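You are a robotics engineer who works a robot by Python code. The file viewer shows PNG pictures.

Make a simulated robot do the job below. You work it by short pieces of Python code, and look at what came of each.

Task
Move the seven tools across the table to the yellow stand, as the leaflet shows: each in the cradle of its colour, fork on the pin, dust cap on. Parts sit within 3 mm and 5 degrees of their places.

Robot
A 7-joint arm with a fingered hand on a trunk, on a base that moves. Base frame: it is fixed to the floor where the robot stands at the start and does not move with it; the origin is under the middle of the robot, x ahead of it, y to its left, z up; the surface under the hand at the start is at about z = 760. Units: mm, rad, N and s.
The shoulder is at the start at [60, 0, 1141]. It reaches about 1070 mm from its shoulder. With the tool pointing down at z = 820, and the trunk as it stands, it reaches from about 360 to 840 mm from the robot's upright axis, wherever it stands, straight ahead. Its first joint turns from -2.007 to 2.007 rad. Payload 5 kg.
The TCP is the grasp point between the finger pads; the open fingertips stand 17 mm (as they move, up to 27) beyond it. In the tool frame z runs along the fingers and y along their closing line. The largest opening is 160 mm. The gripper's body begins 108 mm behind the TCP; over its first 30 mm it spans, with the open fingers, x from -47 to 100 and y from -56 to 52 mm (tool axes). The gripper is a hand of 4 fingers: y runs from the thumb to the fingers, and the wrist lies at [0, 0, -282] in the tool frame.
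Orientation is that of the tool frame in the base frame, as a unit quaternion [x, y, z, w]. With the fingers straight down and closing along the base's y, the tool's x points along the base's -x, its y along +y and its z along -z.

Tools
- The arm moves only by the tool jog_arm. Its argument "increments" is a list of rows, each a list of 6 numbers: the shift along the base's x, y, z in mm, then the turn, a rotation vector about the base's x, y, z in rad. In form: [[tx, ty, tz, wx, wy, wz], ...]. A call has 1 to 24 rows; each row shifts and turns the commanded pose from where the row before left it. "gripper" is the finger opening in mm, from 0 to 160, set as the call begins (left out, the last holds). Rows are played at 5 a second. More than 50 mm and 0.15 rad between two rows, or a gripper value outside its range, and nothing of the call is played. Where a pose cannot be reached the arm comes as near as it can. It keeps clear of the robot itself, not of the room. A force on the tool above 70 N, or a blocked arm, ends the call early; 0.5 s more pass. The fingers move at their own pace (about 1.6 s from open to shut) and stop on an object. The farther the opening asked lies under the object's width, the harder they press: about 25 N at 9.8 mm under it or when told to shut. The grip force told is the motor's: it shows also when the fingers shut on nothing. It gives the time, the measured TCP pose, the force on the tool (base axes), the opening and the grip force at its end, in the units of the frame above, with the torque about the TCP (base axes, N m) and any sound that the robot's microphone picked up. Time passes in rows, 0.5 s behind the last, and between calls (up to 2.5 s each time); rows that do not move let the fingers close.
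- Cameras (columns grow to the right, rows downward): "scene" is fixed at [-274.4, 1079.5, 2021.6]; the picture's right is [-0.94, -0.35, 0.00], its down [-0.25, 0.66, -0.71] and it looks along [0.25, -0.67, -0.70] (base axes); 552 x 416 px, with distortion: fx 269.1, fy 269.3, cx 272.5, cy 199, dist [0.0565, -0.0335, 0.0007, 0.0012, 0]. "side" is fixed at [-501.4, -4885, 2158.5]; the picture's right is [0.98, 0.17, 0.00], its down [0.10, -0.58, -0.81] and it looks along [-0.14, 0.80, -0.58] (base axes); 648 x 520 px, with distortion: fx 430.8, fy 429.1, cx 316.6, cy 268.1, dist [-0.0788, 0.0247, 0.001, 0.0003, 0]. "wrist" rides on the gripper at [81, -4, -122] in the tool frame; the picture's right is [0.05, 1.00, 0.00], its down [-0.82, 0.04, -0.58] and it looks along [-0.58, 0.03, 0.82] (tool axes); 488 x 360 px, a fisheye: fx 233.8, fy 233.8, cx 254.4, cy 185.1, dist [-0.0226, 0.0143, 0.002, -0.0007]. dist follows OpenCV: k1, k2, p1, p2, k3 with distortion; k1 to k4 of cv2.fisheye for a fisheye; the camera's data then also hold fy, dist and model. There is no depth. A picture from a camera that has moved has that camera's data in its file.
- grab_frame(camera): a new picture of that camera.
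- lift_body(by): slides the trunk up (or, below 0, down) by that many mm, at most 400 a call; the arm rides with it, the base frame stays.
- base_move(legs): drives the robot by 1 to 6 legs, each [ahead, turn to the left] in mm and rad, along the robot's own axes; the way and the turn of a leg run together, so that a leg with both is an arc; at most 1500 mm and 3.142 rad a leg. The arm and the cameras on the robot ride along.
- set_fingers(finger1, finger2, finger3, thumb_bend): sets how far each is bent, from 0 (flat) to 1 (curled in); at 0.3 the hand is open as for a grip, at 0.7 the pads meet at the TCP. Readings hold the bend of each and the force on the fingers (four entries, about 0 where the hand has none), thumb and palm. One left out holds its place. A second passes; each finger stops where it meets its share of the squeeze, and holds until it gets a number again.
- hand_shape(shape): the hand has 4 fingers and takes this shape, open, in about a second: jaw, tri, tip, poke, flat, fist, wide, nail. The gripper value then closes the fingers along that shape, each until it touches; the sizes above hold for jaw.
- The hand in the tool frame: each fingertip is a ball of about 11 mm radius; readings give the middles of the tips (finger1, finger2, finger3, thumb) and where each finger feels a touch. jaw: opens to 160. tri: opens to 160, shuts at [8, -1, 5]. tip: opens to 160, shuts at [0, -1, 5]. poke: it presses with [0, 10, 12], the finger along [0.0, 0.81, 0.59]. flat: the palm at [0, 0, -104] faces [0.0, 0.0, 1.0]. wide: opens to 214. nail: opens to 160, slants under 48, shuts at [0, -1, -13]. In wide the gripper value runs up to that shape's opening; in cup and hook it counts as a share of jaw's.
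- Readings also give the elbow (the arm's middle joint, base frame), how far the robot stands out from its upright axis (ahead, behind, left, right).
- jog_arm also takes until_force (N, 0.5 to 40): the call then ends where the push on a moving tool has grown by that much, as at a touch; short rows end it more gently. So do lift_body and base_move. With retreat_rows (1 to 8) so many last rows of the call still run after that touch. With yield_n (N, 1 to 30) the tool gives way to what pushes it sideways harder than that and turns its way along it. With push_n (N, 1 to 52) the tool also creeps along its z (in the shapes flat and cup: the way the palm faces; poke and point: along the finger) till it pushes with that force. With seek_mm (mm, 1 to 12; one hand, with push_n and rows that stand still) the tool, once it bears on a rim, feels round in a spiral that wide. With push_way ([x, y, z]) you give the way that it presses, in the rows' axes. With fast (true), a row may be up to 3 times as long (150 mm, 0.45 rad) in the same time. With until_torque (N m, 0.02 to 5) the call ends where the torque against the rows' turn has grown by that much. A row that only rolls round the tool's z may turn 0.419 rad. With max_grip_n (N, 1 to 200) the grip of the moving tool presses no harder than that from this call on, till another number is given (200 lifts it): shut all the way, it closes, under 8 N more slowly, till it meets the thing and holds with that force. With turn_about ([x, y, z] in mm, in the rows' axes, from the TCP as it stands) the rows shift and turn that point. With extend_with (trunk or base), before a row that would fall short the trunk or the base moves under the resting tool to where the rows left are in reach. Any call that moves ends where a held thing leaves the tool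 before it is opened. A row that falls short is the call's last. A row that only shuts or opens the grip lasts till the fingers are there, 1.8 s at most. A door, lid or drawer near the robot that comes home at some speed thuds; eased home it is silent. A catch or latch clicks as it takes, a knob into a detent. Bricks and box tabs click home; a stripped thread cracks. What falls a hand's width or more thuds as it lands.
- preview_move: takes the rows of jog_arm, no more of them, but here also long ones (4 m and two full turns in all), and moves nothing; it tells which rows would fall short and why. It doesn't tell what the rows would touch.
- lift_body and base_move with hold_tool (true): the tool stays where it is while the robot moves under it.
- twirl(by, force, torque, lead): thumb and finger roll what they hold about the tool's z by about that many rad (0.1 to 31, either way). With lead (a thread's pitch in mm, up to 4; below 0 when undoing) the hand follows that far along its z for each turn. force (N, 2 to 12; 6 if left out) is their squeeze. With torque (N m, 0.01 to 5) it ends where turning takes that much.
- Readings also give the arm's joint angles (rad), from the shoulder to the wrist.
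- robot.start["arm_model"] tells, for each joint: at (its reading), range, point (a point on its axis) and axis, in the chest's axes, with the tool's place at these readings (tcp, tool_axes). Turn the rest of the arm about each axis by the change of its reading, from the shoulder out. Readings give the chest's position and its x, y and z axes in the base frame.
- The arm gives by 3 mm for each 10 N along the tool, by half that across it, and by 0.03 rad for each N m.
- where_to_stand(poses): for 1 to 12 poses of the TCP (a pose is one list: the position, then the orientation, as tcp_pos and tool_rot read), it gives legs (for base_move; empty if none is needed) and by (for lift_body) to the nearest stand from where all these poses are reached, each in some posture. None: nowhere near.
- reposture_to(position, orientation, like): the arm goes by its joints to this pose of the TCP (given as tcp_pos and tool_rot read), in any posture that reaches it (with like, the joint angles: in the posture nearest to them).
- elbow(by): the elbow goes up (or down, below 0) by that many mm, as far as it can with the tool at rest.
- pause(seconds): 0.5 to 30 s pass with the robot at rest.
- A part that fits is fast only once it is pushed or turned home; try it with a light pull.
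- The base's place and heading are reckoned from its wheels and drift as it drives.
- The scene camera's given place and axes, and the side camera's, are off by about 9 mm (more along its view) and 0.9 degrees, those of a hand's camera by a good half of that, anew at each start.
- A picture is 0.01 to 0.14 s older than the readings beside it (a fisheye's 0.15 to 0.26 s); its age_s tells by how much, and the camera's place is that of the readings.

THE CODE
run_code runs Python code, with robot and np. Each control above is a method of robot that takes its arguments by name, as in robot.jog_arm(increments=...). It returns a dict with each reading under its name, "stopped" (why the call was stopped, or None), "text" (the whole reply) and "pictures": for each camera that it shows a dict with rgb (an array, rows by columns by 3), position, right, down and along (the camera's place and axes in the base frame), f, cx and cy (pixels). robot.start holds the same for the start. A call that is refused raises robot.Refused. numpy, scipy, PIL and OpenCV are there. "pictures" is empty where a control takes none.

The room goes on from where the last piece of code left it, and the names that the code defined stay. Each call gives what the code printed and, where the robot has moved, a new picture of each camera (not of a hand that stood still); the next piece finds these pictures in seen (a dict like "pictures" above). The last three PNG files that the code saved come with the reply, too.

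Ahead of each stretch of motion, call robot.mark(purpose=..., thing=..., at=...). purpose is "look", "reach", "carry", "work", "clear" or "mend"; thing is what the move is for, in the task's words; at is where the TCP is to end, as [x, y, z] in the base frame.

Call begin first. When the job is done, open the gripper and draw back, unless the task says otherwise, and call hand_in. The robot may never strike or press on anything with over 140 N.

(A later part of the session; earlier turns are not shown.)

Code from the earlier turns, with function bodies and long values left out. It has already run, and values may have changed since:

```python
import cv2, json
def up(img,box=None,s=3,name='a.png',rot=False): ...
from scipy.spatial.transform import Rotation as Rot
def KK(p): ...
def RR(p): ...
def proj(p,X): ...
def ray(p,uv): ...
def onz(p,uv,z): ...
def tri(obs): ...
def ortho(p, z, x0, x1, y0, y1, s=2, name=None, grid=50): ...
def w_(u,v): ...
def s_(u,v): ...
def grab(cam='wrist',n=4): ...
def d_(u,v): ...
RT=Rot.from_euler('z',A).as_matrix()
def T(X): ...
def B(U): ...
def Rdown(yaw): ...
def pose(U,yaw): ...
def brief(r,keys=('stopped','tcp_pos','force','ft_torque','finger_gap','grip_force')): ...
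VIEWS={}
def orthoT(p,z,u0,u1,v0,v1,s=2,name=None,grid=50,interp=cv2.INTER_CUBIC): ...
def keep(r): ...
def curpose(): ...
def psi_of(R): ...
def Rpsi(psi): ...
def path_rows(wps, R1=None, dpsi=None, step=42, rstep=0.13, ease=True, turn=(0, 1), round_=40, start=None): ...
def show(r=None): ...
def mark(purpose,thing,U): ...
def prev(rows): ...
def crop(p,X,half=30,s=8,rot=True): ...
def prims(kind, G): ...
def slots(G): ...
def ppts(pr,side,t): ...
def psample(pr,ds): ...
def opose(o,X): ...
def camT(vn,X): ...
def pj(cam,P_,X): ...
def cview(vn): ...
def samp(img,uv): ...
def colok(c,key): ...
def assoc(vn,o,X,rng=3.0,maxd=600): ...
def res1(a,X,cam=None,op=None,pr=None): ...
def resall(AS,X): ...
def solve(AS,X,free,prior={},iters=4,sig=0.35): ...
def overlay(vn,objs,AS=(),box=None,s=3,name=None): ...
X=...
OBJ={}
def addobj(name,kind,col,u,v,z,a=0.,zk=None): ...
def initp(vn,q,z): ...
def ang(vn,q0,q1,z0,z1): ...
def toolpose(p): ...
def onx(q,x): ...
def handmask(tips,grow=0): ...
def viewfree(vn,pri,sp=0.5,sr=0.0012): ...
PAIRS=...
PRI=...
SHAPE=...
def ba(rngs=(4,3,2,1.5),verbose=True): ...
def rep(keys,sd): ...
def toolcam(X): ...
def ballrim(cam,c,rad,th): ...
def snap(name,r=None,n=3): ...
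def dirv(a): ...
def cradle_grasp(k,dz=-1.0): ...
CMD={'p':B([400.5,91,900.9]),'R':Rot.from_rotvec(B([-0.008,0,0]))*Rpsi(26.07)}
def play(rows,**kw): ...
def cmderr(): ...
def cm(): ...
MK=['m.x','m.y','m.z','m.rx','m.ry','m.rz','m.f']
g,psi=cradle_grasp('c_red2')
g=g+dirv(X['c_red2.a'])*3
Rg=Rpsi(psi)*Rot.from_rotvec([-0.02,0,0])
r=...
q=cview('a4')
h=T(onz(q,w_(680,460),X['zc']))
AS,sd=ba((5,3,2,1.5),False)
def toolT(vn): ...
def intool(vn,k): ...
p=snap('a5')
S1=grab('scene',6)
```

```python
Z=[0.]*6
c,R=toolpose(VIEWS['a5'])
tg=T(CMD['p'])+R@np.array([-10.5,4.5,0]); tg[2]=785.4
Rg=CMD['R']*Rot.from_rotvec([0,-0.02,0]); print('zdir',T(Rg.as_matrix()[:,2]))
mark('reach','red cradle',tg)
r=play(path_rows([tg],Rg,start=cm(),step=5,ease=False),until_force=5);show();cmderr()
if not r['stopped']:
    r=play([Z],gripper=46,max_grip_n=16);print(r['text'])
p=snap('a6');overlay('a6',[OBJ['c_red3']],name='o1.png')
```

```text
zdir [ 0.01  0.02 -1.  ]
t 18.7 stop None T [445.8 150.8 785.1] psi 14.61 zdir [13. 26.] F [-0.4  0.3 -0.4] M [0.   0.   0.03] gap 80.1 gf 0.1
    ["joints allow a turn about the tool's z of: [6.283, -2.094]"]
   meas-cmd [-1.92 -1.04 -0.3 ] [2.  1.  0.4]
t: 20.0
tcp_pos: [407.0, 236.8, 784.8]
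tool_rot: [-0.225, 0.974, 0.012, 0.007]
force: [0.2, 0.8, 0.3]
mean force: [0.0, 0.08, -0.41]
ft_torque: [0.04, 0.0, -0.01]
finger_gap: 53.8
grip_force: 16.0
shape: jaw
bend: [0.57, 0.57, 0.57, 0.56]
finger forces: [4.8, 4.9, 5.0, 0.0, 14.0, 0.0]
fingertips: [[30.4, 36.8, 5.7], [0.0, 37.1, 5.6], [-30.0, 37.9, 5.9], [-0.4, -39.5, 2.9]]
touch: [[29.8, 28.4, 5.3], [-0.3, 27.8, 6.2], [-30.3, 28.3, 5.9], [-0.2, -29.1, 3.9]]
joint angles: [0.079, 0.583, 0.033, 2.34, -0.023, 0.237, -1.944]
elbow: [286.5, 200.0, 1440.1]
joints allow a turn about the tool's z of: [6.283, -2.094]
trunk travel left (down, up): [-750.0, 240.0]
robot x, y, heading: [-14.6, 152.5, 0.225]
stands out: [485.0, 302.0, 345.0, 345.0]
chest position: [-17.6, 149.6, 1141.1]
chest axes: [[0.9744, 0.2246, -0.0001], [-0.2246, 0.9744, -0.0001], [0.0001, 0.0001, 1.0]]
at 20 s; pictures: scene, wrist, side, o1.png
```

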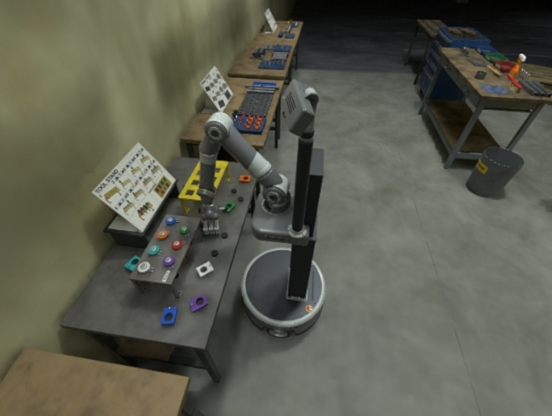

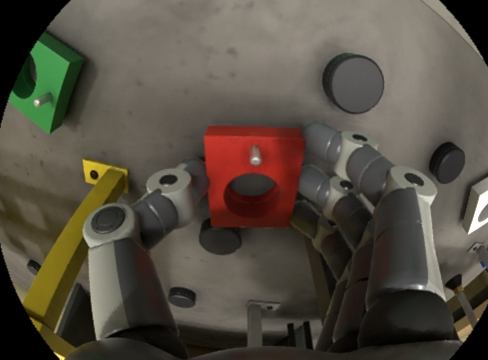

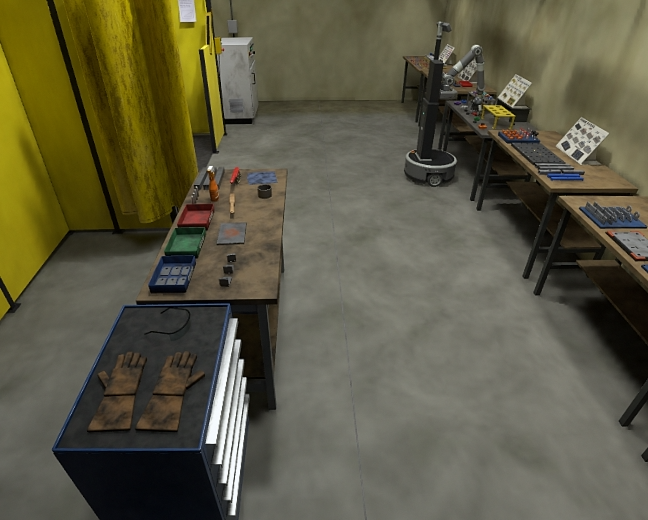

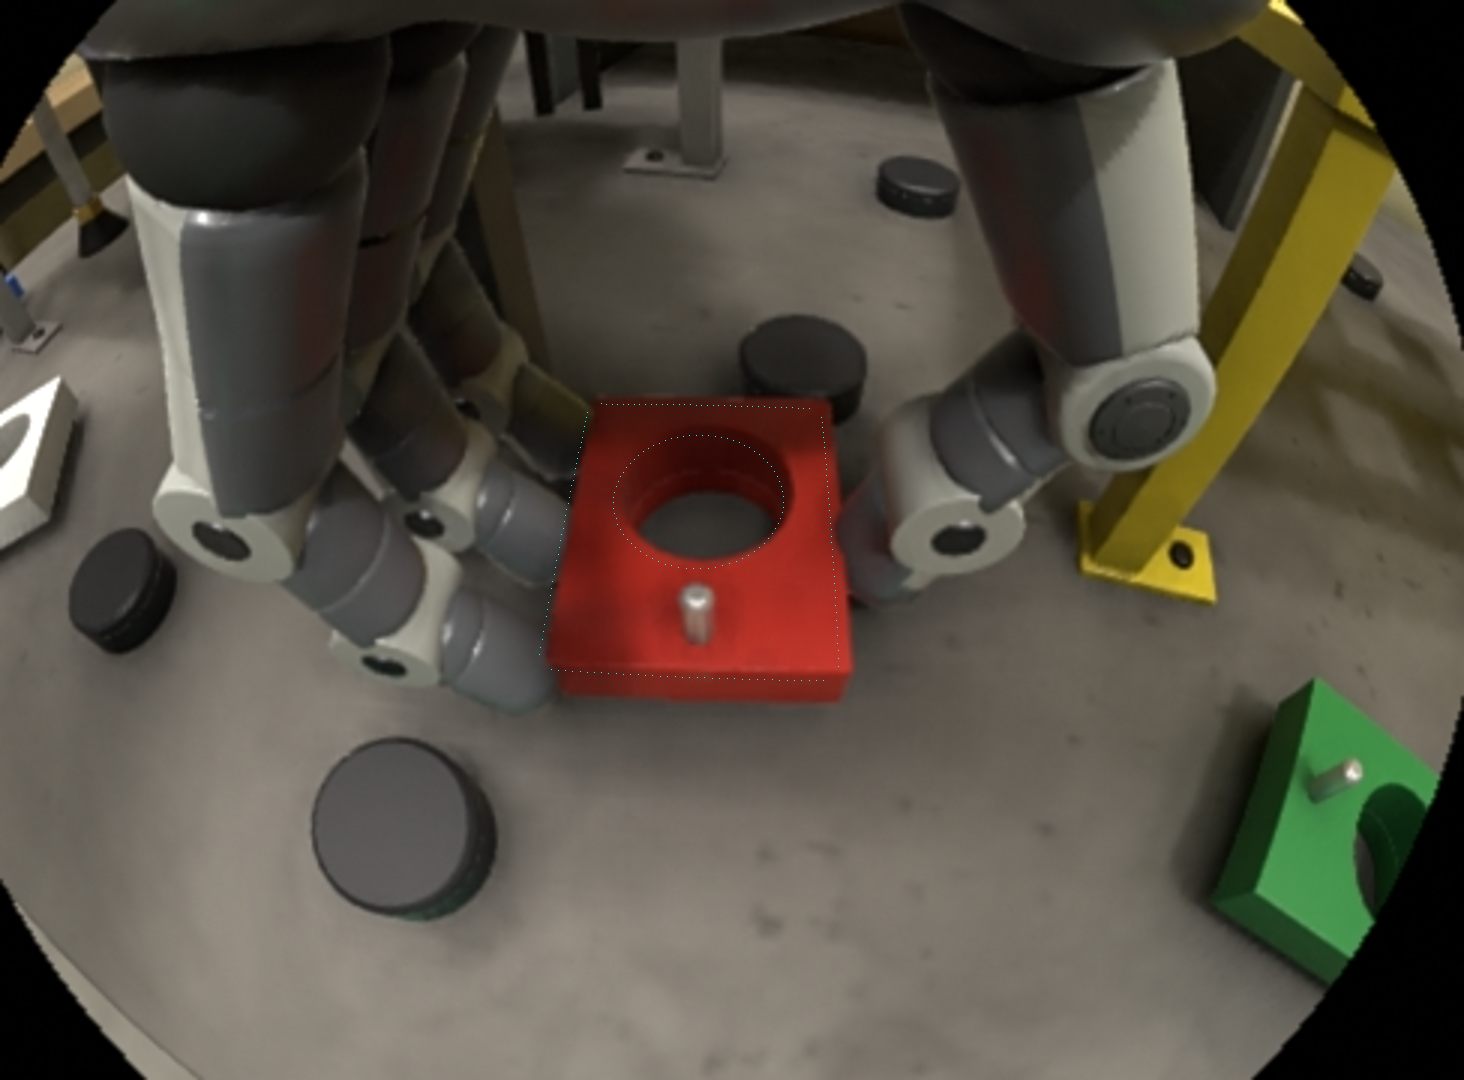

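```python
LAG={}
def viewfree(vn,pri,sp=0.4,sr=0.001):
    L=[]; f=LAG.get(vn,1)
    for s in('x','y','z','rx','ry','rz'):
        X.setdefault(vn+'.'+s,0.); pri[vn+'.'+s]=(0,sp*f if len(s)==1 else sr*f); L.append(vn+'.'+s)
    return L
LAG.update(a1=2.5,a2=2.5,a3=2.5,a4=2.5,b2=1.5)
def setpose(k,c,R):
    z=R[:,2]; ax=np.cross([0,0,1],z); n=np.linalg.norm(ax); rv=ax/(n+1e-12)*np.arcsin(min(n,1))
    R2=Rot.from_rotvec(rv).as_matrix().T@R
    X[k+'.u'],X[k+'.v'],X[k+'.z']=map(float,c); X[k+'.rx'],X[k+'.ry']=rv[:2]; X[k+'.a']=np.degrees(np.arctan2(R2[1,0],R2[0,0]))
def fitheld(vn,kind,col,guess,static=(),rngs=(5,3,2,1.5),tiltsd=0.05,zsd=5.,name=None,skip=()):
    k=name or 'h_'+vn; o=dict(name=k,kind=kind,col=col,tilt=True,skip=skip); OBJ[k]=o
    for s in('x','y','z','rx','ry','rz'): X.pop(vn+'.'+s,None)
    pri={}
    if static:
        fr=viewfree(vn,pri,1.0,0.002)
        for rg in rngs:
            AS0=[a for s in static for a in assoc(vn,OBJ[s],X,rg)]
            if AS0: sd0,r0=solve(AS0,X,fr,pri,2)
        print('  view corr',[round(X[vn+'.'+s],2) for s in 'xyz'],[round(X[vn+'.r'+s]*1000,1) for s in 'xyz'],'n',len(r0),'mad %.2f'%(np.median(np.abs(r0))*1.48))
    else: AS0=[]
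    c,R=toolT(vn); setpose(k,c+R@guess[0],R@guess[1])
    pri={k+'.rx':(X[k+'.rx'],tiltsd),k+'.ry':(X[k+'.ry'],tiltsd),k+'.z':(X[k+'.z'],zsd)}
    fr=[k+'.'+s for s in ['u','v','z','rx','ry']+(['a'] if kind!='cap' else [])]
    for rg in rngs:
        AS1=assoc(vn,o,X,rg); sd,r=solve(AS1,X,fr,pri,2)
    ih=intool(vn,k)
    print('  held',[round(X[k+'.'+s],2) for s in 'uvza'],'tilt',round(X[k+'.rx']*1000,1),round(X[k+'.ry']*1000,1),'sd',np.round([sd[f]*(1000 if f[-2:] in('rx','ry') else 1) for f in fr],2),'n',len(r),'mad %.2f'%(np.median(np.abs(r))*1.48),'in tool',ih[0],np.round(ih[1][:2,2]*1000,1),'yaw %.2f'%np.degrees(np.arctan2(ih[1][1,0],ih[1][0,0])))
    return k,ih,AS0+AS1
PAIRS['a5']=['c_red3','c_green','p1','p2','p3','p0']; PAIRS['a6']=['c_green','p1','p2','p3','p0']
AS,sd=ba((3,2,1.5),False); rep(MK+SHAPE,sd); print(toolcam(X)[0])
k,IH,AS=fitheld('a6','cradle','red',(np.array([-10,-0.5,-0.5]),np.diag([1,-1,-1.])))
def slotpose(i,dz=0):
    c,R=opose(OBJ['stand'],X); s=slots(X)[i]
    return c+R@np.array([s[0],s[1],dz]),R@np.diag([-1,-1,1.])
def handfor(objpose,ih):
    # TCP (table frame) and orientation (base frame) that put the held thing at objpose
    R=objpose[1]@ih[1].T; return objpose[0]-R@ih[0],Rot.from_matrix(RT@R)
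hp,hR=handfor(slotpose(0,X['cT']+24),IH);print(hp,psi_of(hR))
rows=path_rows([[438,142,870],[450,125,975],[hp[0]-30,hp[1]+15,975],hp],hR,start=cm(),turn=(0.3,0.9),round_=50)
print(len(rows),prev(rows))
```

```text
m.x=-1.06(2.32)  m.y=-2.05(1.94)  m.z=-1.92(1.97)  m.rx=0.0066(0.0013)  m.ry=0.0006(0.0021)  m.rz=0.0016(0.0024)  m.f=-0.0015(0.0009)  cW=57.84(0.13)  cF=43.00(0.10)  cT=15.33(0.10)  cH=24.57(0.13)  cR=18.74(0.04)  sW=48.17(0.27)  sT=9.29(0.24)  sP=93.83(0.28)  sQ=95.73(0.25)  s0=-148.07(0.43)  s1=52.10(0.38)  s2=-335.00(3.00)  s3=53.61(0.27)  tR=25.61(0.09)  tT=10.08(0.28)  kR=13.61(0.23)  kH=8.52(0.23)  fI=3.72(0.28)  fO=8.70(0.29)  fZ=-11.55(0.35)  pR=18.65(0.06)  pH=13.25(0.12)  zc=786.45(1.57)  zt=937.77(1.59)  zp=775.45(1.57)
[  83.22   -5.5  -122.88]
  held [np.float64(456.23), np.float64(151.53), np.float64(787.55), np.float64(-165.44)] tilt -20.9 -3.3 sd [0.1  0.04 0.15 3.59 2.25 0.1 ] n 232 mad 0.21 in tool [-10.02  -2.26  -1.93] [-23.3  41.7] yaw 0.10
[613.56   6.53 939.81] 0.9282392144594175
11 every row is in reach
fingertips at the last pose, as now bent (base frame): [[562.0, 158.0, 935.0], [591.0, 165.0, 936.0], [621.0, 171.0, 937.0], [608.0, 91.0, 936.0]]
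at 20 s; pictures: scene, wrist, side
```

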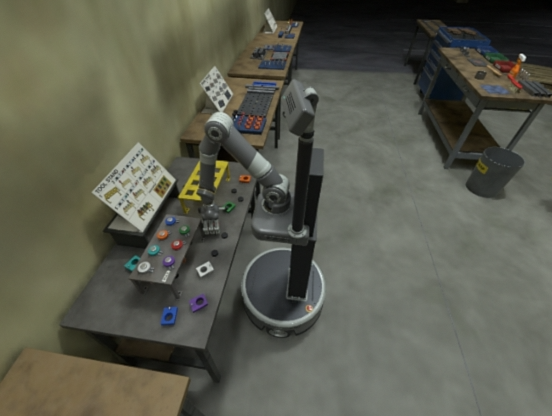

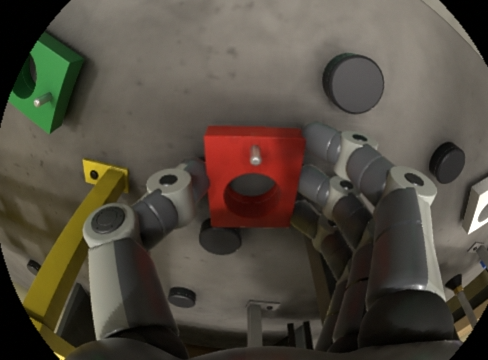

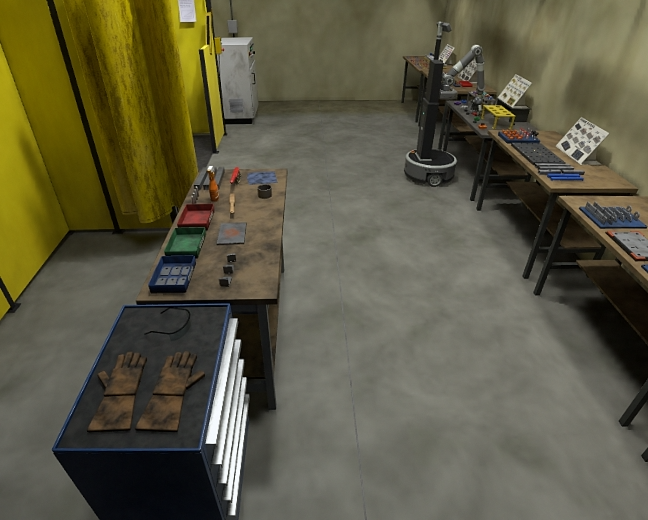

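```python
PRI['m.x']=(0.8,0.4)
AS,sd=ba((3,2),False); rep(MK,sd); print(toolcam(X)[0])
k,IH,AS=fitheld('a6','cradle','red',IH)
hp,hR=handfor(slotpose(0,X['cT']+24),IH);print(hp,psi_of(hR))
rows=path_rows([[438,142,870],[450,125,975],[hp[0]-30,hp[1]+15,975],hp],hR,start=cm(),turn=(0.3,0.9),round_=50)+[Z,Z]
mark('carry','red cradle',hp-[0,0,24])
r=play(rows);show();cmderr();print(r['finger forces'],r.get('touch'))
p=snap('r1')
k,IH,AS=fitheld('r1','cradle','red',IH,['stand'])
print(slotpose(0,X['cT'])[0])
overlay('r1',[OBJ[k],OBJ['stand']],AS,name='o1.png')
```

```text
m.x=0.76(0.40)  m.y=-1.93(1.93)  m.z=-1.85(1.97)  m.rx=0.0066(0.0013)  m.ry=-0.0001(0.0019)  m.rz=0.0026(0.0021)  m.f=-0.0015(0.0009)
[  83.18   -3.67 -122.9 ]
  held [np.float64(455.84), np.float64(153.21), np.float64(787.59), np.float64(-165.51)] tilt -21.2 -3.2 sd [0.1  0.04 0.15 3.59 2.25 0.1 ] n 232 mad 0.21 in tool [-10.08  -0.54  -1.94] [-23.4  42. ] yaw 0.17
[612.97   6.25 939.77] 0.9328588689139958
t 22.7 stop None T [611.4   4.9 940.7] psi 0.76 zdir [24. 40.] F [-0.3 -1.2 -0.8] M [ 0.01 -0.01  0.  ] gap 53.3 gf 16.7
    ['mean force: [0.45, 0.39, -0.89]', 'touch: [[30.5, 28.0, 6.4], [0.3, 27.9, 6.3], [-30.8, 28.2, 5.9], [0.5, -29.9, 3.9]]', "joints allow a turn about the tool's z of: [6.283, -1.222]"]
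   meas-cmd [-1.61 -1.34  0.93] [-2.4 -1.  -3.1]
[4.8, 4.7, 4.7, 0.0, 14.1, 0.0] [[30.5, 28.0, 6.4], [0.3, 27.9, 6.3], [-30.8, 28.2, 5.9], [0.5, -29.9, 3.9]]
  view corr [np.float64(1.53), np.float64(-0.27), np.float64(0.79)] [np.float64(2.0), np.float64(3.6), np.float64(1.4)] n 728 mad 0.24
  held [np.float64(621.83), np.float64(5.89), np.float64(941.68), np.float64(-179.15)] tilt -0.2 -7.5 sd [0.1  0.04 0.15 3.37 2.27 0.1 ] n 241 mad 0.21 in tool [-10.36  -0.8   -1.48] [-13.6  42.8] yaw 0.15
[623.     5.79 917.91]
at 23 s; pictures: scene, wrist, side, o1.png
```

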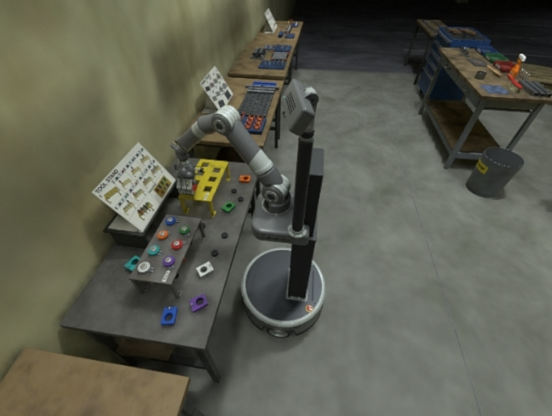

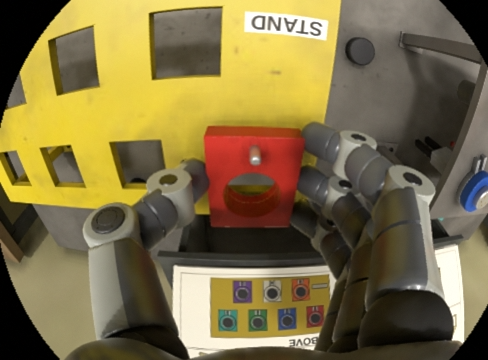

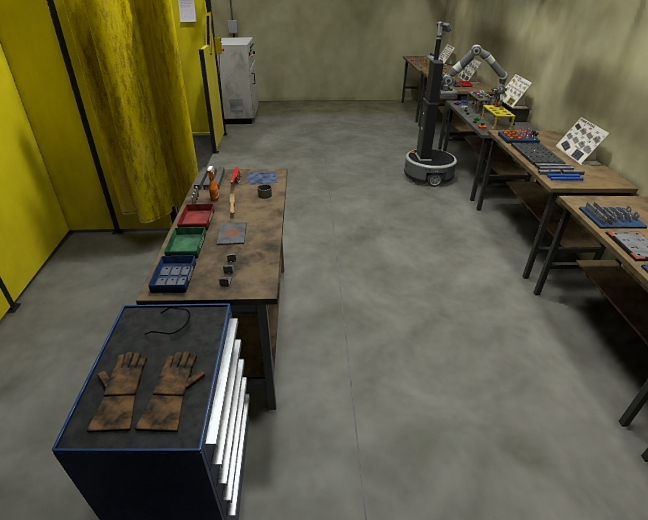

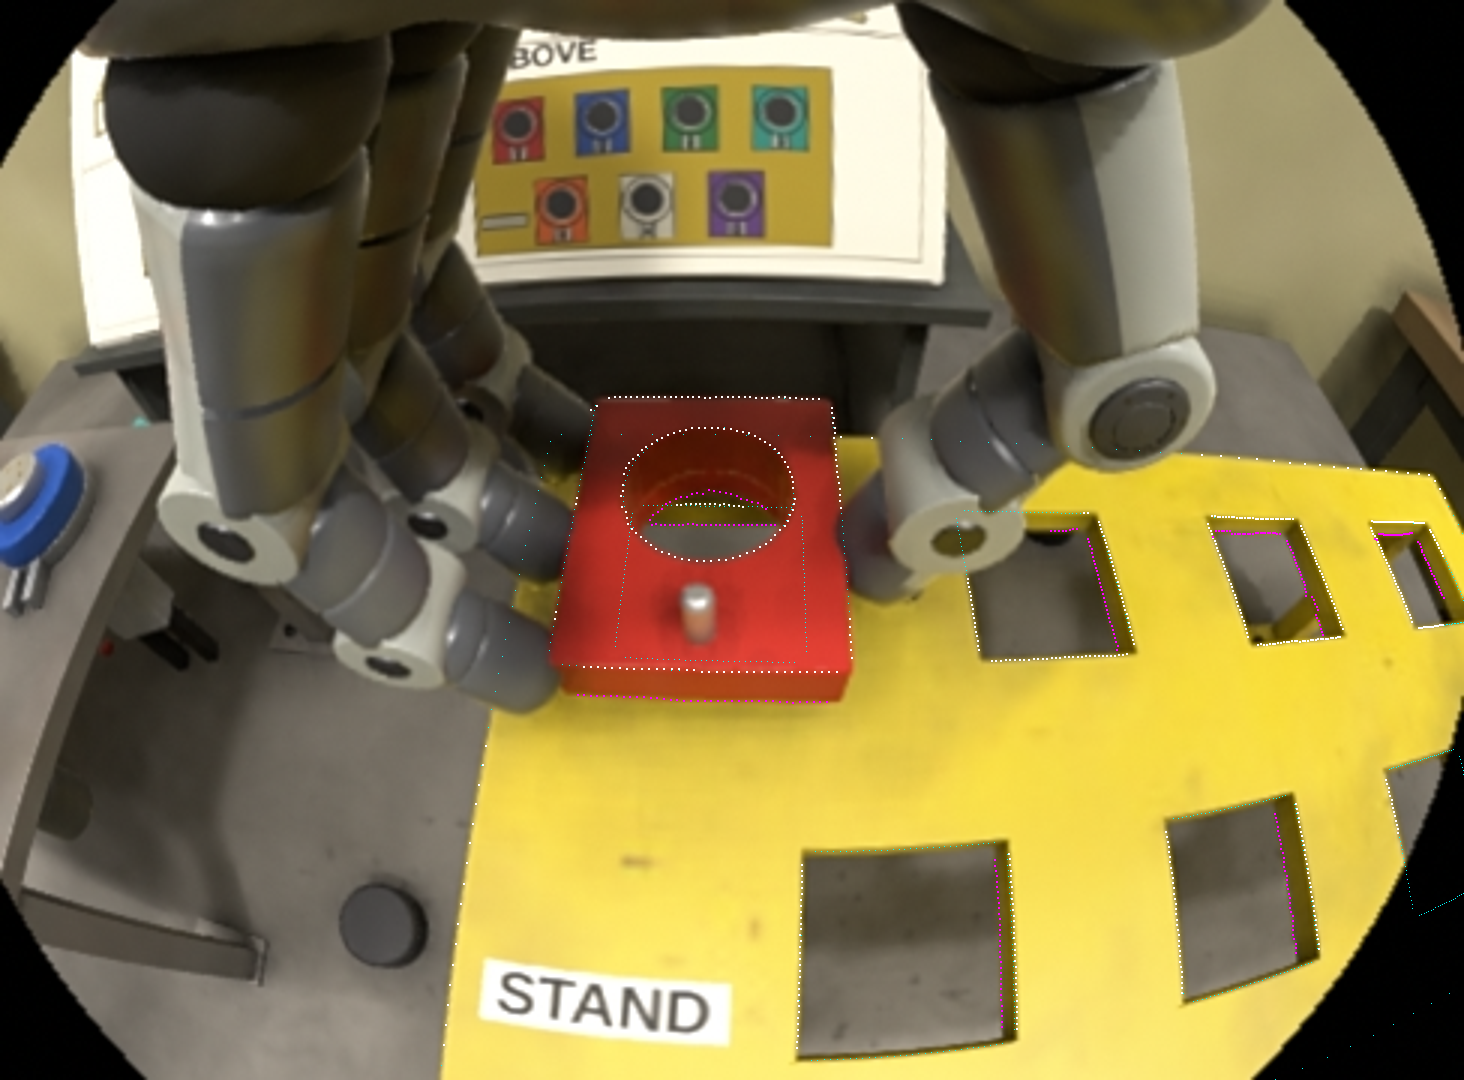

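```python
def addmask(vn,k,grow=1.5):
    # hide what the held thing covers from the static fits
    p=VIEWS[vn]; cam=camT(vn,X); c0,R=opose(OBJ[k],X); pts=[]
    for pr in prims(OBJ[k]['kind'],X):
        if pr[4]: continue
        side,t=psample(pr,1.0); xy,n=ppts(pr,side,t)
        for z in pr[2:4]: pts.append(pj(cam,np.c_[xy+n*grow,np.full(len(xy),z)]@R.T+c0,X))
    m=np.zeros((360,488),np.uint8); cv2.fillConvexPoly(m,cv2.convexHull(np.round(np.vstack(pts)).astype(np.int32)),1)
    p['mask2']=m>0; p['heldk']=k
_assoc0=assoc
def assoc(vn,o,X,rng=3.0,maxd=600):
    p=VIEWS[vn]
    if 'mask2' in p and o['name']!=p['heldk']:
        m=p['mask']; p['mask']=m|p['mask2']
        try: return _assoc0(vn,o,X,rng,maxd)
        finally: p['mask']=m
    return _assoc0(vn,o,X,rng,maxd)
addmask('r1','h_r1')
PAIRS['r1']=['stand','p2','h_r1']
AS,sd=ba((3,2,1.5),False); rep(MK+SHAPE,sd); print(toolcam(X)[0]); rep([k for k in sd if k.startswith(('r1','h_r1','stand'))],sd)
print(slotpose(0,X['cT'])[0])
for a in AS:
    if a['vn']=='r1':
        rr=res1(a,X); print(a['o']['name'],a['ip'],a['lev'],[(int(s),int((a['side']==s).sum()),round(float(np.median(rr[a['side']==s])),2)) for s in np.unique(a['side'])])
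```

```text
m.x=0.90(0.39)  m.y=-0.85(1.53)  m.z=-0.53(1.66)  m.rx=0.0059(0.0011)  m.ry=-0.0006(0.0016)  m.rz=0.0051(0.0016)  m.f=-0.0010(0.0007)  cW=57.78(0.11)  cF=42.95(0.08)  cT=15.34(0.09)  cH=24.62(0.12)  cR=18.73(0.04)  sW=48.83(0.12)  sT=8.94(0.14)  sP=93.61(0.18)  sQ=95.50(0.19)  s0=-147.64(0.35)  s1=51.66(0.17)  s2=-334.94(1.09)  s3=53.20(0.14)  tR=25.60(0.08)  tT=10.11(0.27)  kR=13.60(0.23)  kH=8.47(0.22)  fI=3.72(0.28)  fO=8.70(0.29)  fZ=-11.58(0.35)  pR=18.59(0.05)  pH=13.13(0.11)  zc=786.24(1.56)  zt=937.46(1.58)  zp=775.44(1.57)
[  81.54   -3.45 -122.44]
r1.x=0.41(0.34)  r1.y=-0.03(0.35)  r1.z=-0.25(0.25)  r1.rx=0.0001(0.0007)  r1.ry=0.0012(0.0008)  r1.rz=-0.0003(0.0007)  h_r1.u=622.57(1.57)  h_r1.v=5.72(0.62)  h_r1.a=-179.42(0.15)  h_r1.z=940.51(1.57)  h_r1.rx=-0.0019(0.0034)  h_r1.ry=-0.0093(0.0024)  stand.u=623.87(1.60)  stand.v=5.43(0.62)  stand.a=0.56(0.11)  stand.z=901.59(1.57)
[623.87   5.43 916.93]
stand 1 0 [(0, 2, -0.11), (1, 32, 0.06), (2, 16, 0.02), (3, 32, 0.05)]
stand 1 1 [(0, 7, -0.03), (3, 31, 0.05)]
stand 2 0 [(0, 32, -0.23), (1, 32, -0.0), (2, 32, -0.05), (3, 32, -0.01)]
stand 2 1 [(0, 27, 0.17), (3, 31, -0.2)]
stand 3 0 [(0, 32, -0.04), (1, 16, -0.0), (2, 32, -0.1), (3, 12, -0.06)]
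stand 3 1 [(0, 23, 0.38), (3, 22, 0.09)]
stand 4 0 [(2, 32, 0.02), (3, 32, 0.09)]
stand 4 1 [(3, 32, 0.14)]
stand 5 0 [(2, 32, 0.05), (3, 32, -0.03)]
stand 5 1 [(3, 32, -0.31)]
stand 6 0 [(2, 14, -0.03)]
stand 7 0 [(0, 20, -0.01), (2, 16, 0.09), (3, 2, 0.0)]
p2 0 0 [(0, 41, -0.06)]
p2 0 1 [(0, 11, -0.05)]
h_r1 0 0 [(0, 35, 0.08), (1, 38, 0.0), (2, 25, 0.04), (3, 6, 0.0)]
h_r1 0 1 [(0, 38, 0.02)]
h_r1 1 0 [(0, 75, 0.16)]
h_r1 1 1 [(0, 24, -0.07)]
at 23 s; pictures: none, as the robot has not moved
```

```python
CMD['p']=CMD['p']+B([-1.3,-1.1,0.2])
def corrected(k,target,vn):
    # commanded TCP (table frame) and orientation that bring the held thing k, as seen in view vn, to target
    c,R=opose(OBJ[k],X); tc,tR=toolT(vn)
    if OBJ[k]['kind']=='cap':
        ax=np.cross(R[:,2],target[1][:,2]); dR=Rot.from_rotvec(ax).as_matrix()
    else: dR=target[1]@R.T
    tn=target[0]+dR@(tc-c)
    return T(CMD['p'])+(tn-tc),Rot.from_matrix(RT@dR@RT.T)*CMD['R']
tp,tR=corrected('h_r1',slotpose(0,X['cT']),'r1'); print(tp,T(CMD['p']))
mark('carry','red cradle',tp)
rows=path_rows([tp+[0,0,13]],tR,start=cm(),step=6,ease=False)+[[0,0,-3.,0,0,0]]*5
r=play(rows,until_force=4);show();cmderr();print(r['finger forces'],r.get('touch'))
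p=snap('r2')
k,IH2,AS=fitheld('r2','cradle','red',IH,['stand'])
print(slotpose(0,X['cT'])[0])
overlay('r2',[OBJ[k],OBJ['stand']],AS,name='o1.png')
```

```text
[612.95   4.87 916.5 ] [611.67   5.15 939.97]
t 24.4 stop stopped in row 6: the force on the tool changed by as much as was asked; the commanded pose now lies on the row's line, as far along as the tool got T [613.5   4.5 924.2] psi 0.77 zdir [14. 47.] F [-0.4 -0.   1.7] M [-0.08 -0.   -0.01] gap 53.2 gf 15.7
    ['touch: [[29.7, 28.0, 5.8], [0.2, 28.5, 6.2], [-29.5, 27.8, 5.9], [0.0, -29.8, 4.4]]', "joints allow a turn about the tool's z of: [6.283, -1.396]", "stopped in row 6: the force on the tool changed by as much as was asked; the commanded pose now lies on the row's line, as far along as the tool got"]
   meas-cmd [0. 0. 0.] [0. 0. 0.]
[4.9, 5.0, 4.7, 0.0, 14.6, 0.1] [[29.7, 28.0, 5.8], [0.2, 28.5, 6.2], [-29.5, 27.8, 5.9], [0.0, -29.8, 4.4]]
  view corr [np.float64(-0.5), np.float64(0.28), np.float64(-0.1)] [np.float64(-1.1), np.float64(0.1), np.float64(0.7)] n 602 mad 0.15
  held [np.float64(623.25), np.float64(5.19), np.float64(925.7), np.float64(-179.14)] tilt -0.6 4.0 sd [0.09 0.04 0.14 3.18 2.07 0.1 ] n 241 mad 0.16 in tool [-11.97  -0.7   -1.15] [-20.7  44.8] yaw 0.11
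[623.87   5.43 916.93]
at 24 s; pictures: scene, wrist, side, o1.png
```

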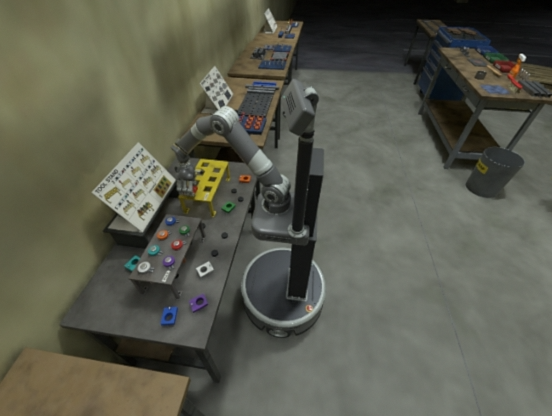

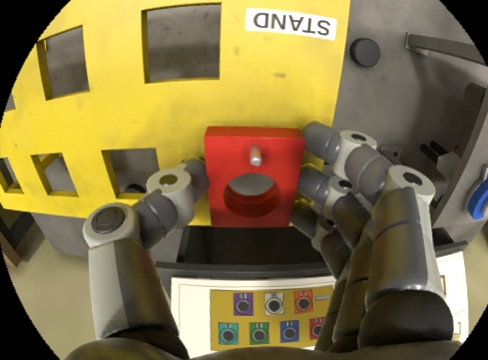

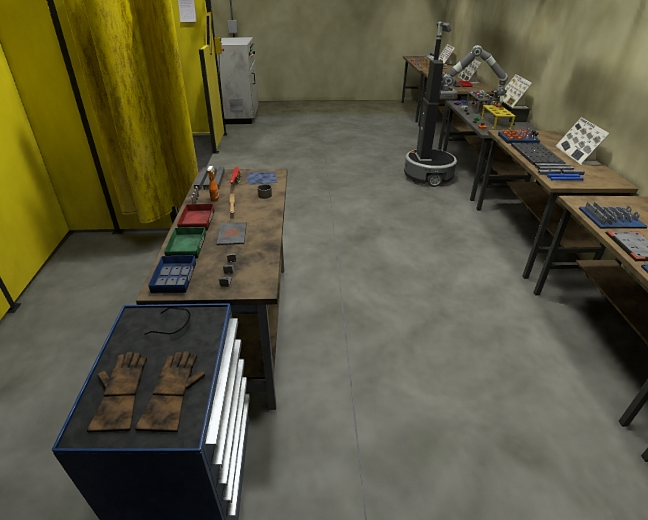

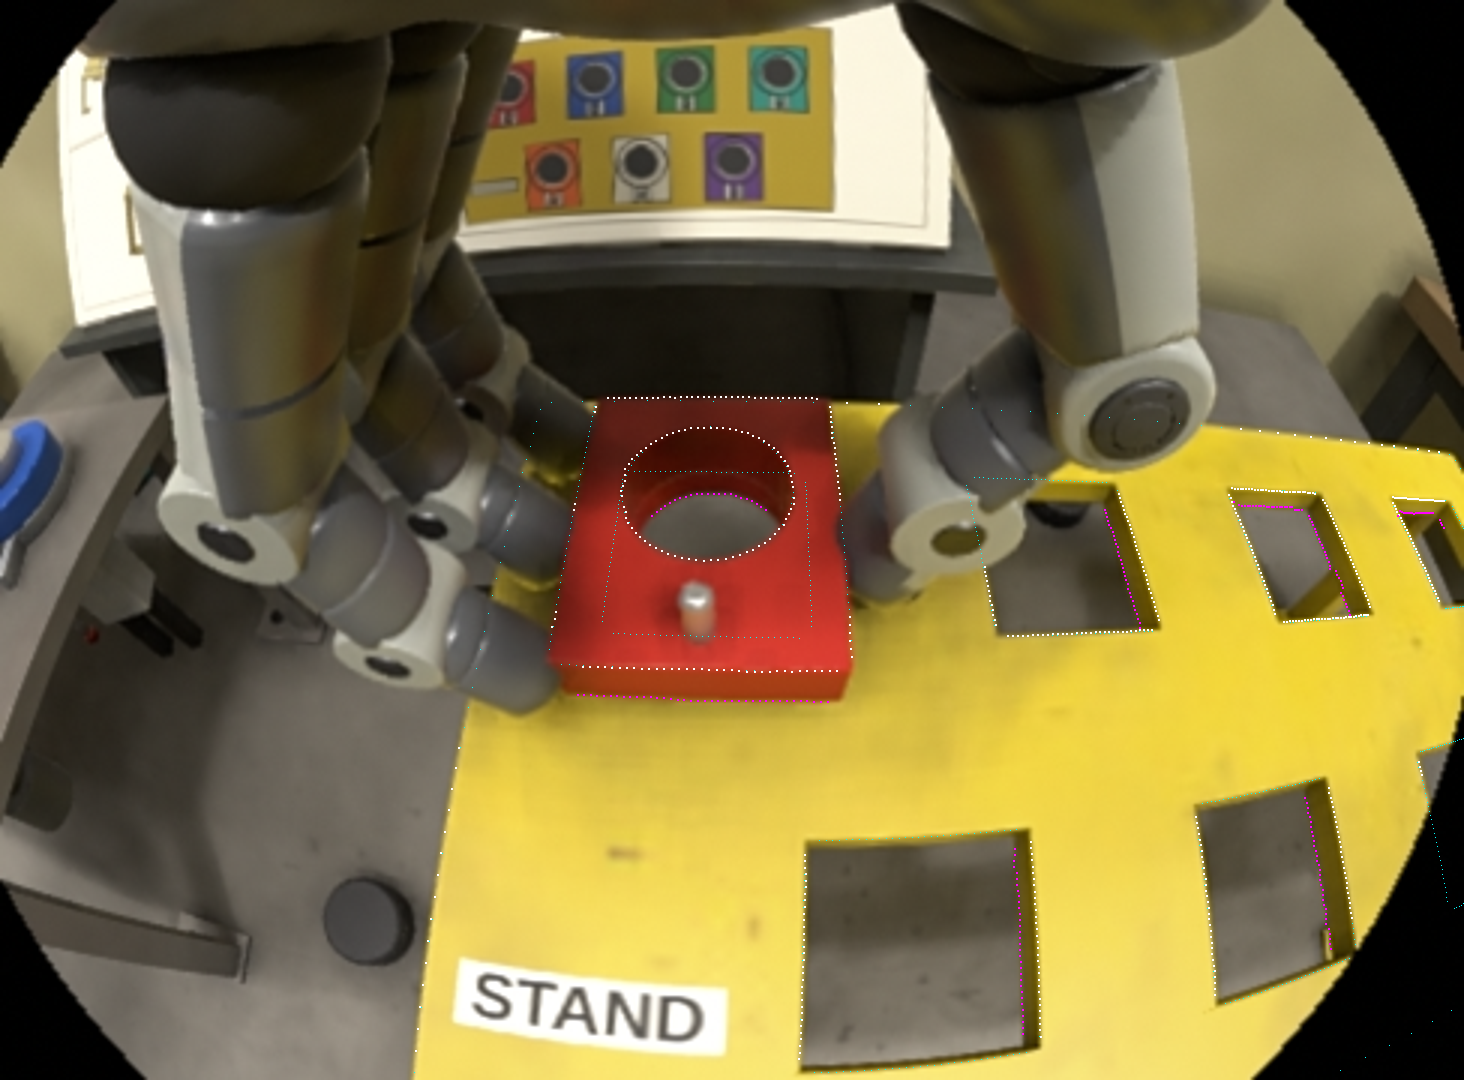

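```python
mark('carry','red cradle',tp)
w=np.radians(-0.3)
rows=[list(map(float,np.r_[B([0.35,0.3,0]),0,0,w/2]))]*2+[Z]*8
r=keep(robot.jog_arm(increments=rows,push_n=4,push_way=[0,0,-1]));show();print(r['finger forces'],r.get('touch'))
p=snap('r3')
k,IH2,AS=fitheld('r3','cradle','red',IH,['stand'])
print(slotpose(0,X['cT'])[0])
```

```text
t 26.6 stop None T [614.2   5.9 924.9] psi 0.88 zdir [16. 43.] F [-0.   0.9  2.6] M [-0.03  0.05 -0.02] gap 53.2 gf 16.3
    ['mean force: [-0.4, -0.59, 3.07]', 'touch: [[29.9, 27.6, 5.3], [0.2, 28.3, 6.1], [-29.4, 28.7, 6.2], [-0.1, -29.9, 4.7]]', "joints allow a turn about the tool's z of: [6.283, -1.396]"]
[5.1, 4.8, 4.9, 0.1, 14.8, 0.0] [[29.9, 27.6, 5.3], [0.2, 28.3, 6.1], [-29.4, 28.7, 6.2], [-0.1, -29.9, 4.7]]
  view corr [np.float64(-1.16), np.float64(-0.22), np.float64(-0.81)] [np.float64(0.2), np.float64(-0.4), np.float64(1.3)] n 603 mad 0.17
  held [np.float64(623.67), np.float64(5.87), np.float64(925.64), np.float64(-179.24)] tilt 1.1 6.6 sd [0.09 0.04 0.14 3.22 2.1  0.1 ] n 240 mad 0.23 in tool [-11.89  -0.72  -1.36] [-22.9  41.8] yaw 0.19
[623.87   5.43 916.93]
at 27 s; pictures: scene, wrist, side
```

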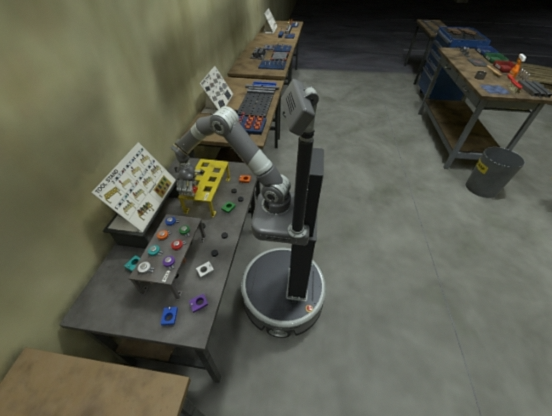

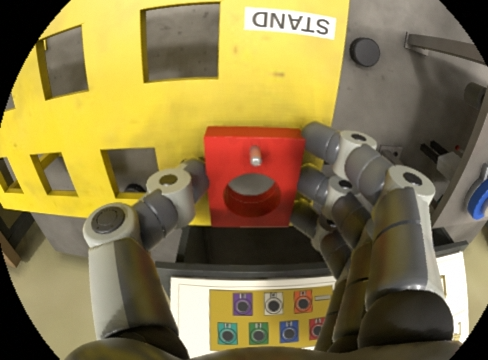

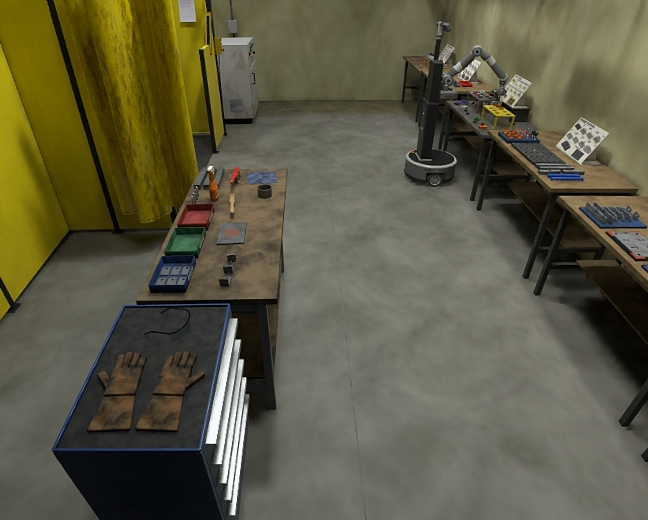

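```python
rows=[list(map(float,np.r_[B([0.35,-0.08,0]),0,0,-0.001]))]*3+[Z]*6
r=keep(robot.jog_arm(increments=rows,push_n=4,push_way=[0,0,-1]));show();print(r['finger forces'],r.get('touch'))
p=snap('r4')
k,IH2,AS=fitheld('r4','cradle','red',IH,['stand'])
print(slotpose(0,X['cT'])[0])
```

```text
t 28.6 stop None T [615.    6.9 919.8] psi 0.65 zdir [16. 45.] F [-0.   0.4  1.2] M [-0.14  0.04  0.01] gap 53.2 gf 16.1
    ['mean force: [-0.13, 0.01, 1.54]', 'touch: [[30.2, 28.1, 6.3], [-0.8, 27.5, 6.5], [-29.5, 27.4, 5.9], [1.0, -31.9, 6.3]]', "joints allow a turn about the tool's z of: [6.283, -1.396]"]
[4.7, 4.9, 4.8, 0.1, 17.7, 0.1] [[30.2, 28.1, 6.3], [-0.8, 27.5, 6.5], [-29.5, 27.4, 5.9], [1.0, -31.9, 6.3]]
  view corr [np.float64(-2.0), np.float64(0.09), np.float64(-0.46)] [np.float64(-1.0), np.float64(-1.2), np.float64(1.3)] n 582 mad 0.16
  held [np.float64(625.01), np.float64(5.71), np.float64(919.94), np.float64(-179.36)] tilt 1.9 11.8 sd [0.09 0.04 0.14 3.37 2.13 0.1 ] n 243 mad 0.30 in tool [-12.    -0.82  -0.64] [-29.2  39. ] yaw 0.26
[623.87   5.43 916.93]
at 29 s; pictures: scene, wrist, side
```

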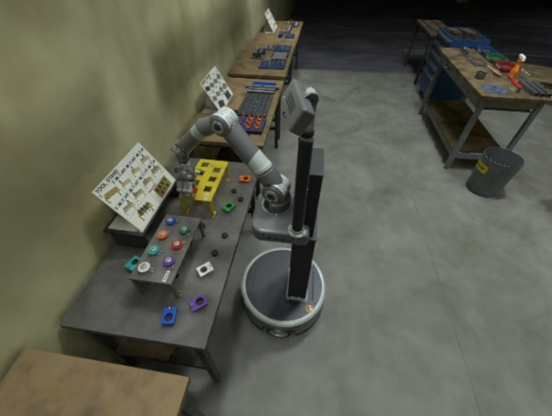

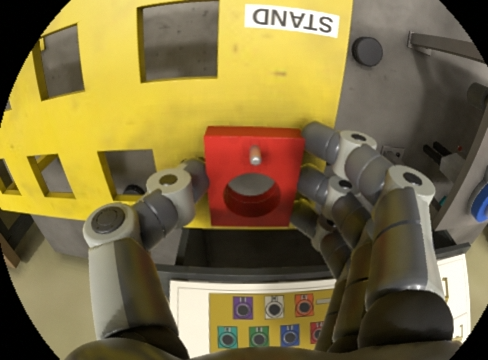

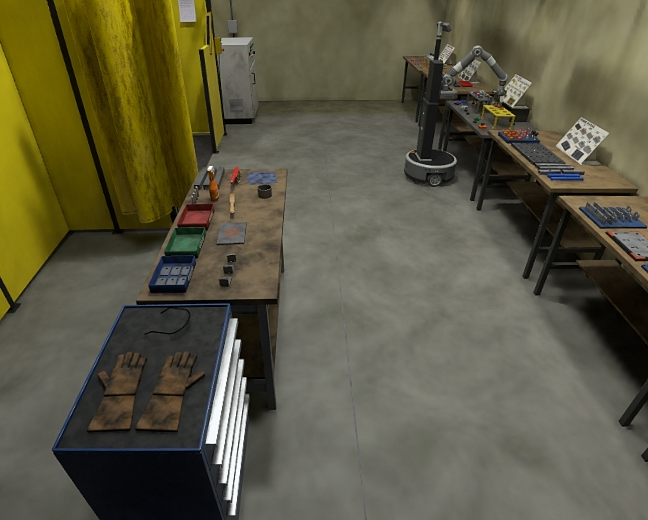

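```python
CMD['p'],CMD['R']=curpose()
mark('clear','red cradle',[600,60,1000])
r=play([Z],gripper=74);show()
r=play(path_rows([[614,7,975],[590,70,1010]],Rpsi(8),start=cm(),turn=(0.3,1)));show();cmderr()
mark('reach','red tool',[523,401,936])
r=keep(robot.hand_shape(shape='tri'));print(r['text'])
p=snap('r5')
c,R=slotpose(0,X['cT']); o=addobj('s_red','cradle','red',c[0],c[1],c[2],180.56); o['tilt']=True; X['s_red.rx']=X['s_red.ry']=0.
PAIRS['r5']=['s_red','stand','p2','c_green']
AS,sd=ba((4,3,2,1.5),False); rep(MK+SHAPE,sd); rep([k for k in sd if k.startswith(('r5','s_red','stand'))],sd); print(slotpose(0,X['cT'])[0])
overlay('r5',[OBJ[k] for k in PAIRS['r5']],AS,name='o1.png')
```

```text
t 30.1 stop None T [615.2   7.4 920.1] psi 0.88 zdir [18. 43.] F [0.8 1.1 2.9] M [-0.15  0.03 -0.01] gap 78.7 gf 0.0
    ['mean force: [-0.16, 0.59, 2.98]', 'touch: [-, -, -, [8.0, -63.1, 16.7]]', "joints allow a turn about the tool's z of: [6.283, -1.396]"]
t 31.6 stop None T [ 590.3   69.3 1008.4] psi 7.61 zdir [-2. -6.] F [ 0.6  0.1 -0.2] M [ 0.02 -0.    0.01] gap 73.7 gf 0.1
    ["joints allow a turn about the tool's z of: [6.283, -0.873]"]
   meas-cmd [ 0.27 -0.69 -1.6 ] [-5.9  2.2 -6.8]
t: 32.5
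tcp_pos: [564.5, 185.9, 1008.4]
tool_rot: [-0.166, 0.986, -0.002, -0.001]
force: [-1.0, 0.0, 0.3]
ft_torque: [-0.01, -0.02, 0.0]
finger_gap: 160.1
grip_force: 0.0
shape: tri
bend: [0.3, 0.3, 0.04, 0.31]
finger forces: [0.0, 0.0, 0.1, 0.1, 0.1, 0.0]
fingertips: [[30.0, 89.6, 6.9], [0.2, 90.3, 7.2], [-30.4, 122.1, -11.8], [-0.2, -88.9, 6.5]]
joint angles: [0.147, 0.384, -0.04, 1.806, -0.29, 1.119, -2.173]
elbow: [222.4, 178.3, 1485.9]
trunk travel left (down, up): [-751.0, 239.0]
robot x, y, heading: [-14.6, 152.5, 0.225]
stands out: [639.0, 302.0, 345.0, 345.0]
chest position: [-17.0, 149.2, 1140.8]
chest axes: [[0.9744, 0.2247, -0.0001], [-0.2247, 0.9744, 0.0], [0.0001, 0.0, 1.0]]
m.x=0.92(0.39)  m.y=-0.68(1.50)  m.z=-0.34(1.63)  m.rx=0.0058(0.0010)  m.ry=-0.0003(0.0015)  m.rz=0.0051(0.0015)  m.f=-0.0011(0.0006)  cW=57.78(0.10)  cF=42.97(0.07)  cT=15.34(0.09)  cH=24.61(0.11)  cR=18.74(0.04)  sW=48.81(0.10)  sT=8.94(0.13)  sP=93.60(0.15)  sQ=95.66(0.15)  s0=-146.54(0.25)  s1=51.53(0.13)  s2=-334.93(0.69)  s3=53.24(0.11)  tR=25.61(0.08)  tT=10.13(0.27)  kR=13.59(0.23)  kH=8.47(0.22)  fI=3.72(0.28)  fO=8.70(0.29)  fZ=-11.61(0.35)  pR=18.59(0.05)  pH=13.08(0.11)  zc=786.24(1.55)  zt=937.48(1.56)  zp=775.36(1.55)
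r5.x=0.00(0.26)  r5.y=-0.03(0.25)  r5.z=-0.23(0.25)  r5.rx=-0.0002(0.0006)  r5.ry=0.0001(0.0007)  r5.rz=0.0006(0.0006)  s_red.u=626.11(1.54)  s_red.v=5.10(0.60)  s_red.a=180.79(0.21)  s_red.z=914.62(1.61)  s_red.rx=-0.0012(0.0058)  s_red.ry=-0.0127(0.0045)  stand.u=624.10(1.55)  stand.v=5.43(0.58)  stand.a=0.55(0.11)  stand.z=901.67(1.55)
[624.1    5.43 917.01]
at 33 s; pictures: scene, wrist, side, o1.png
```

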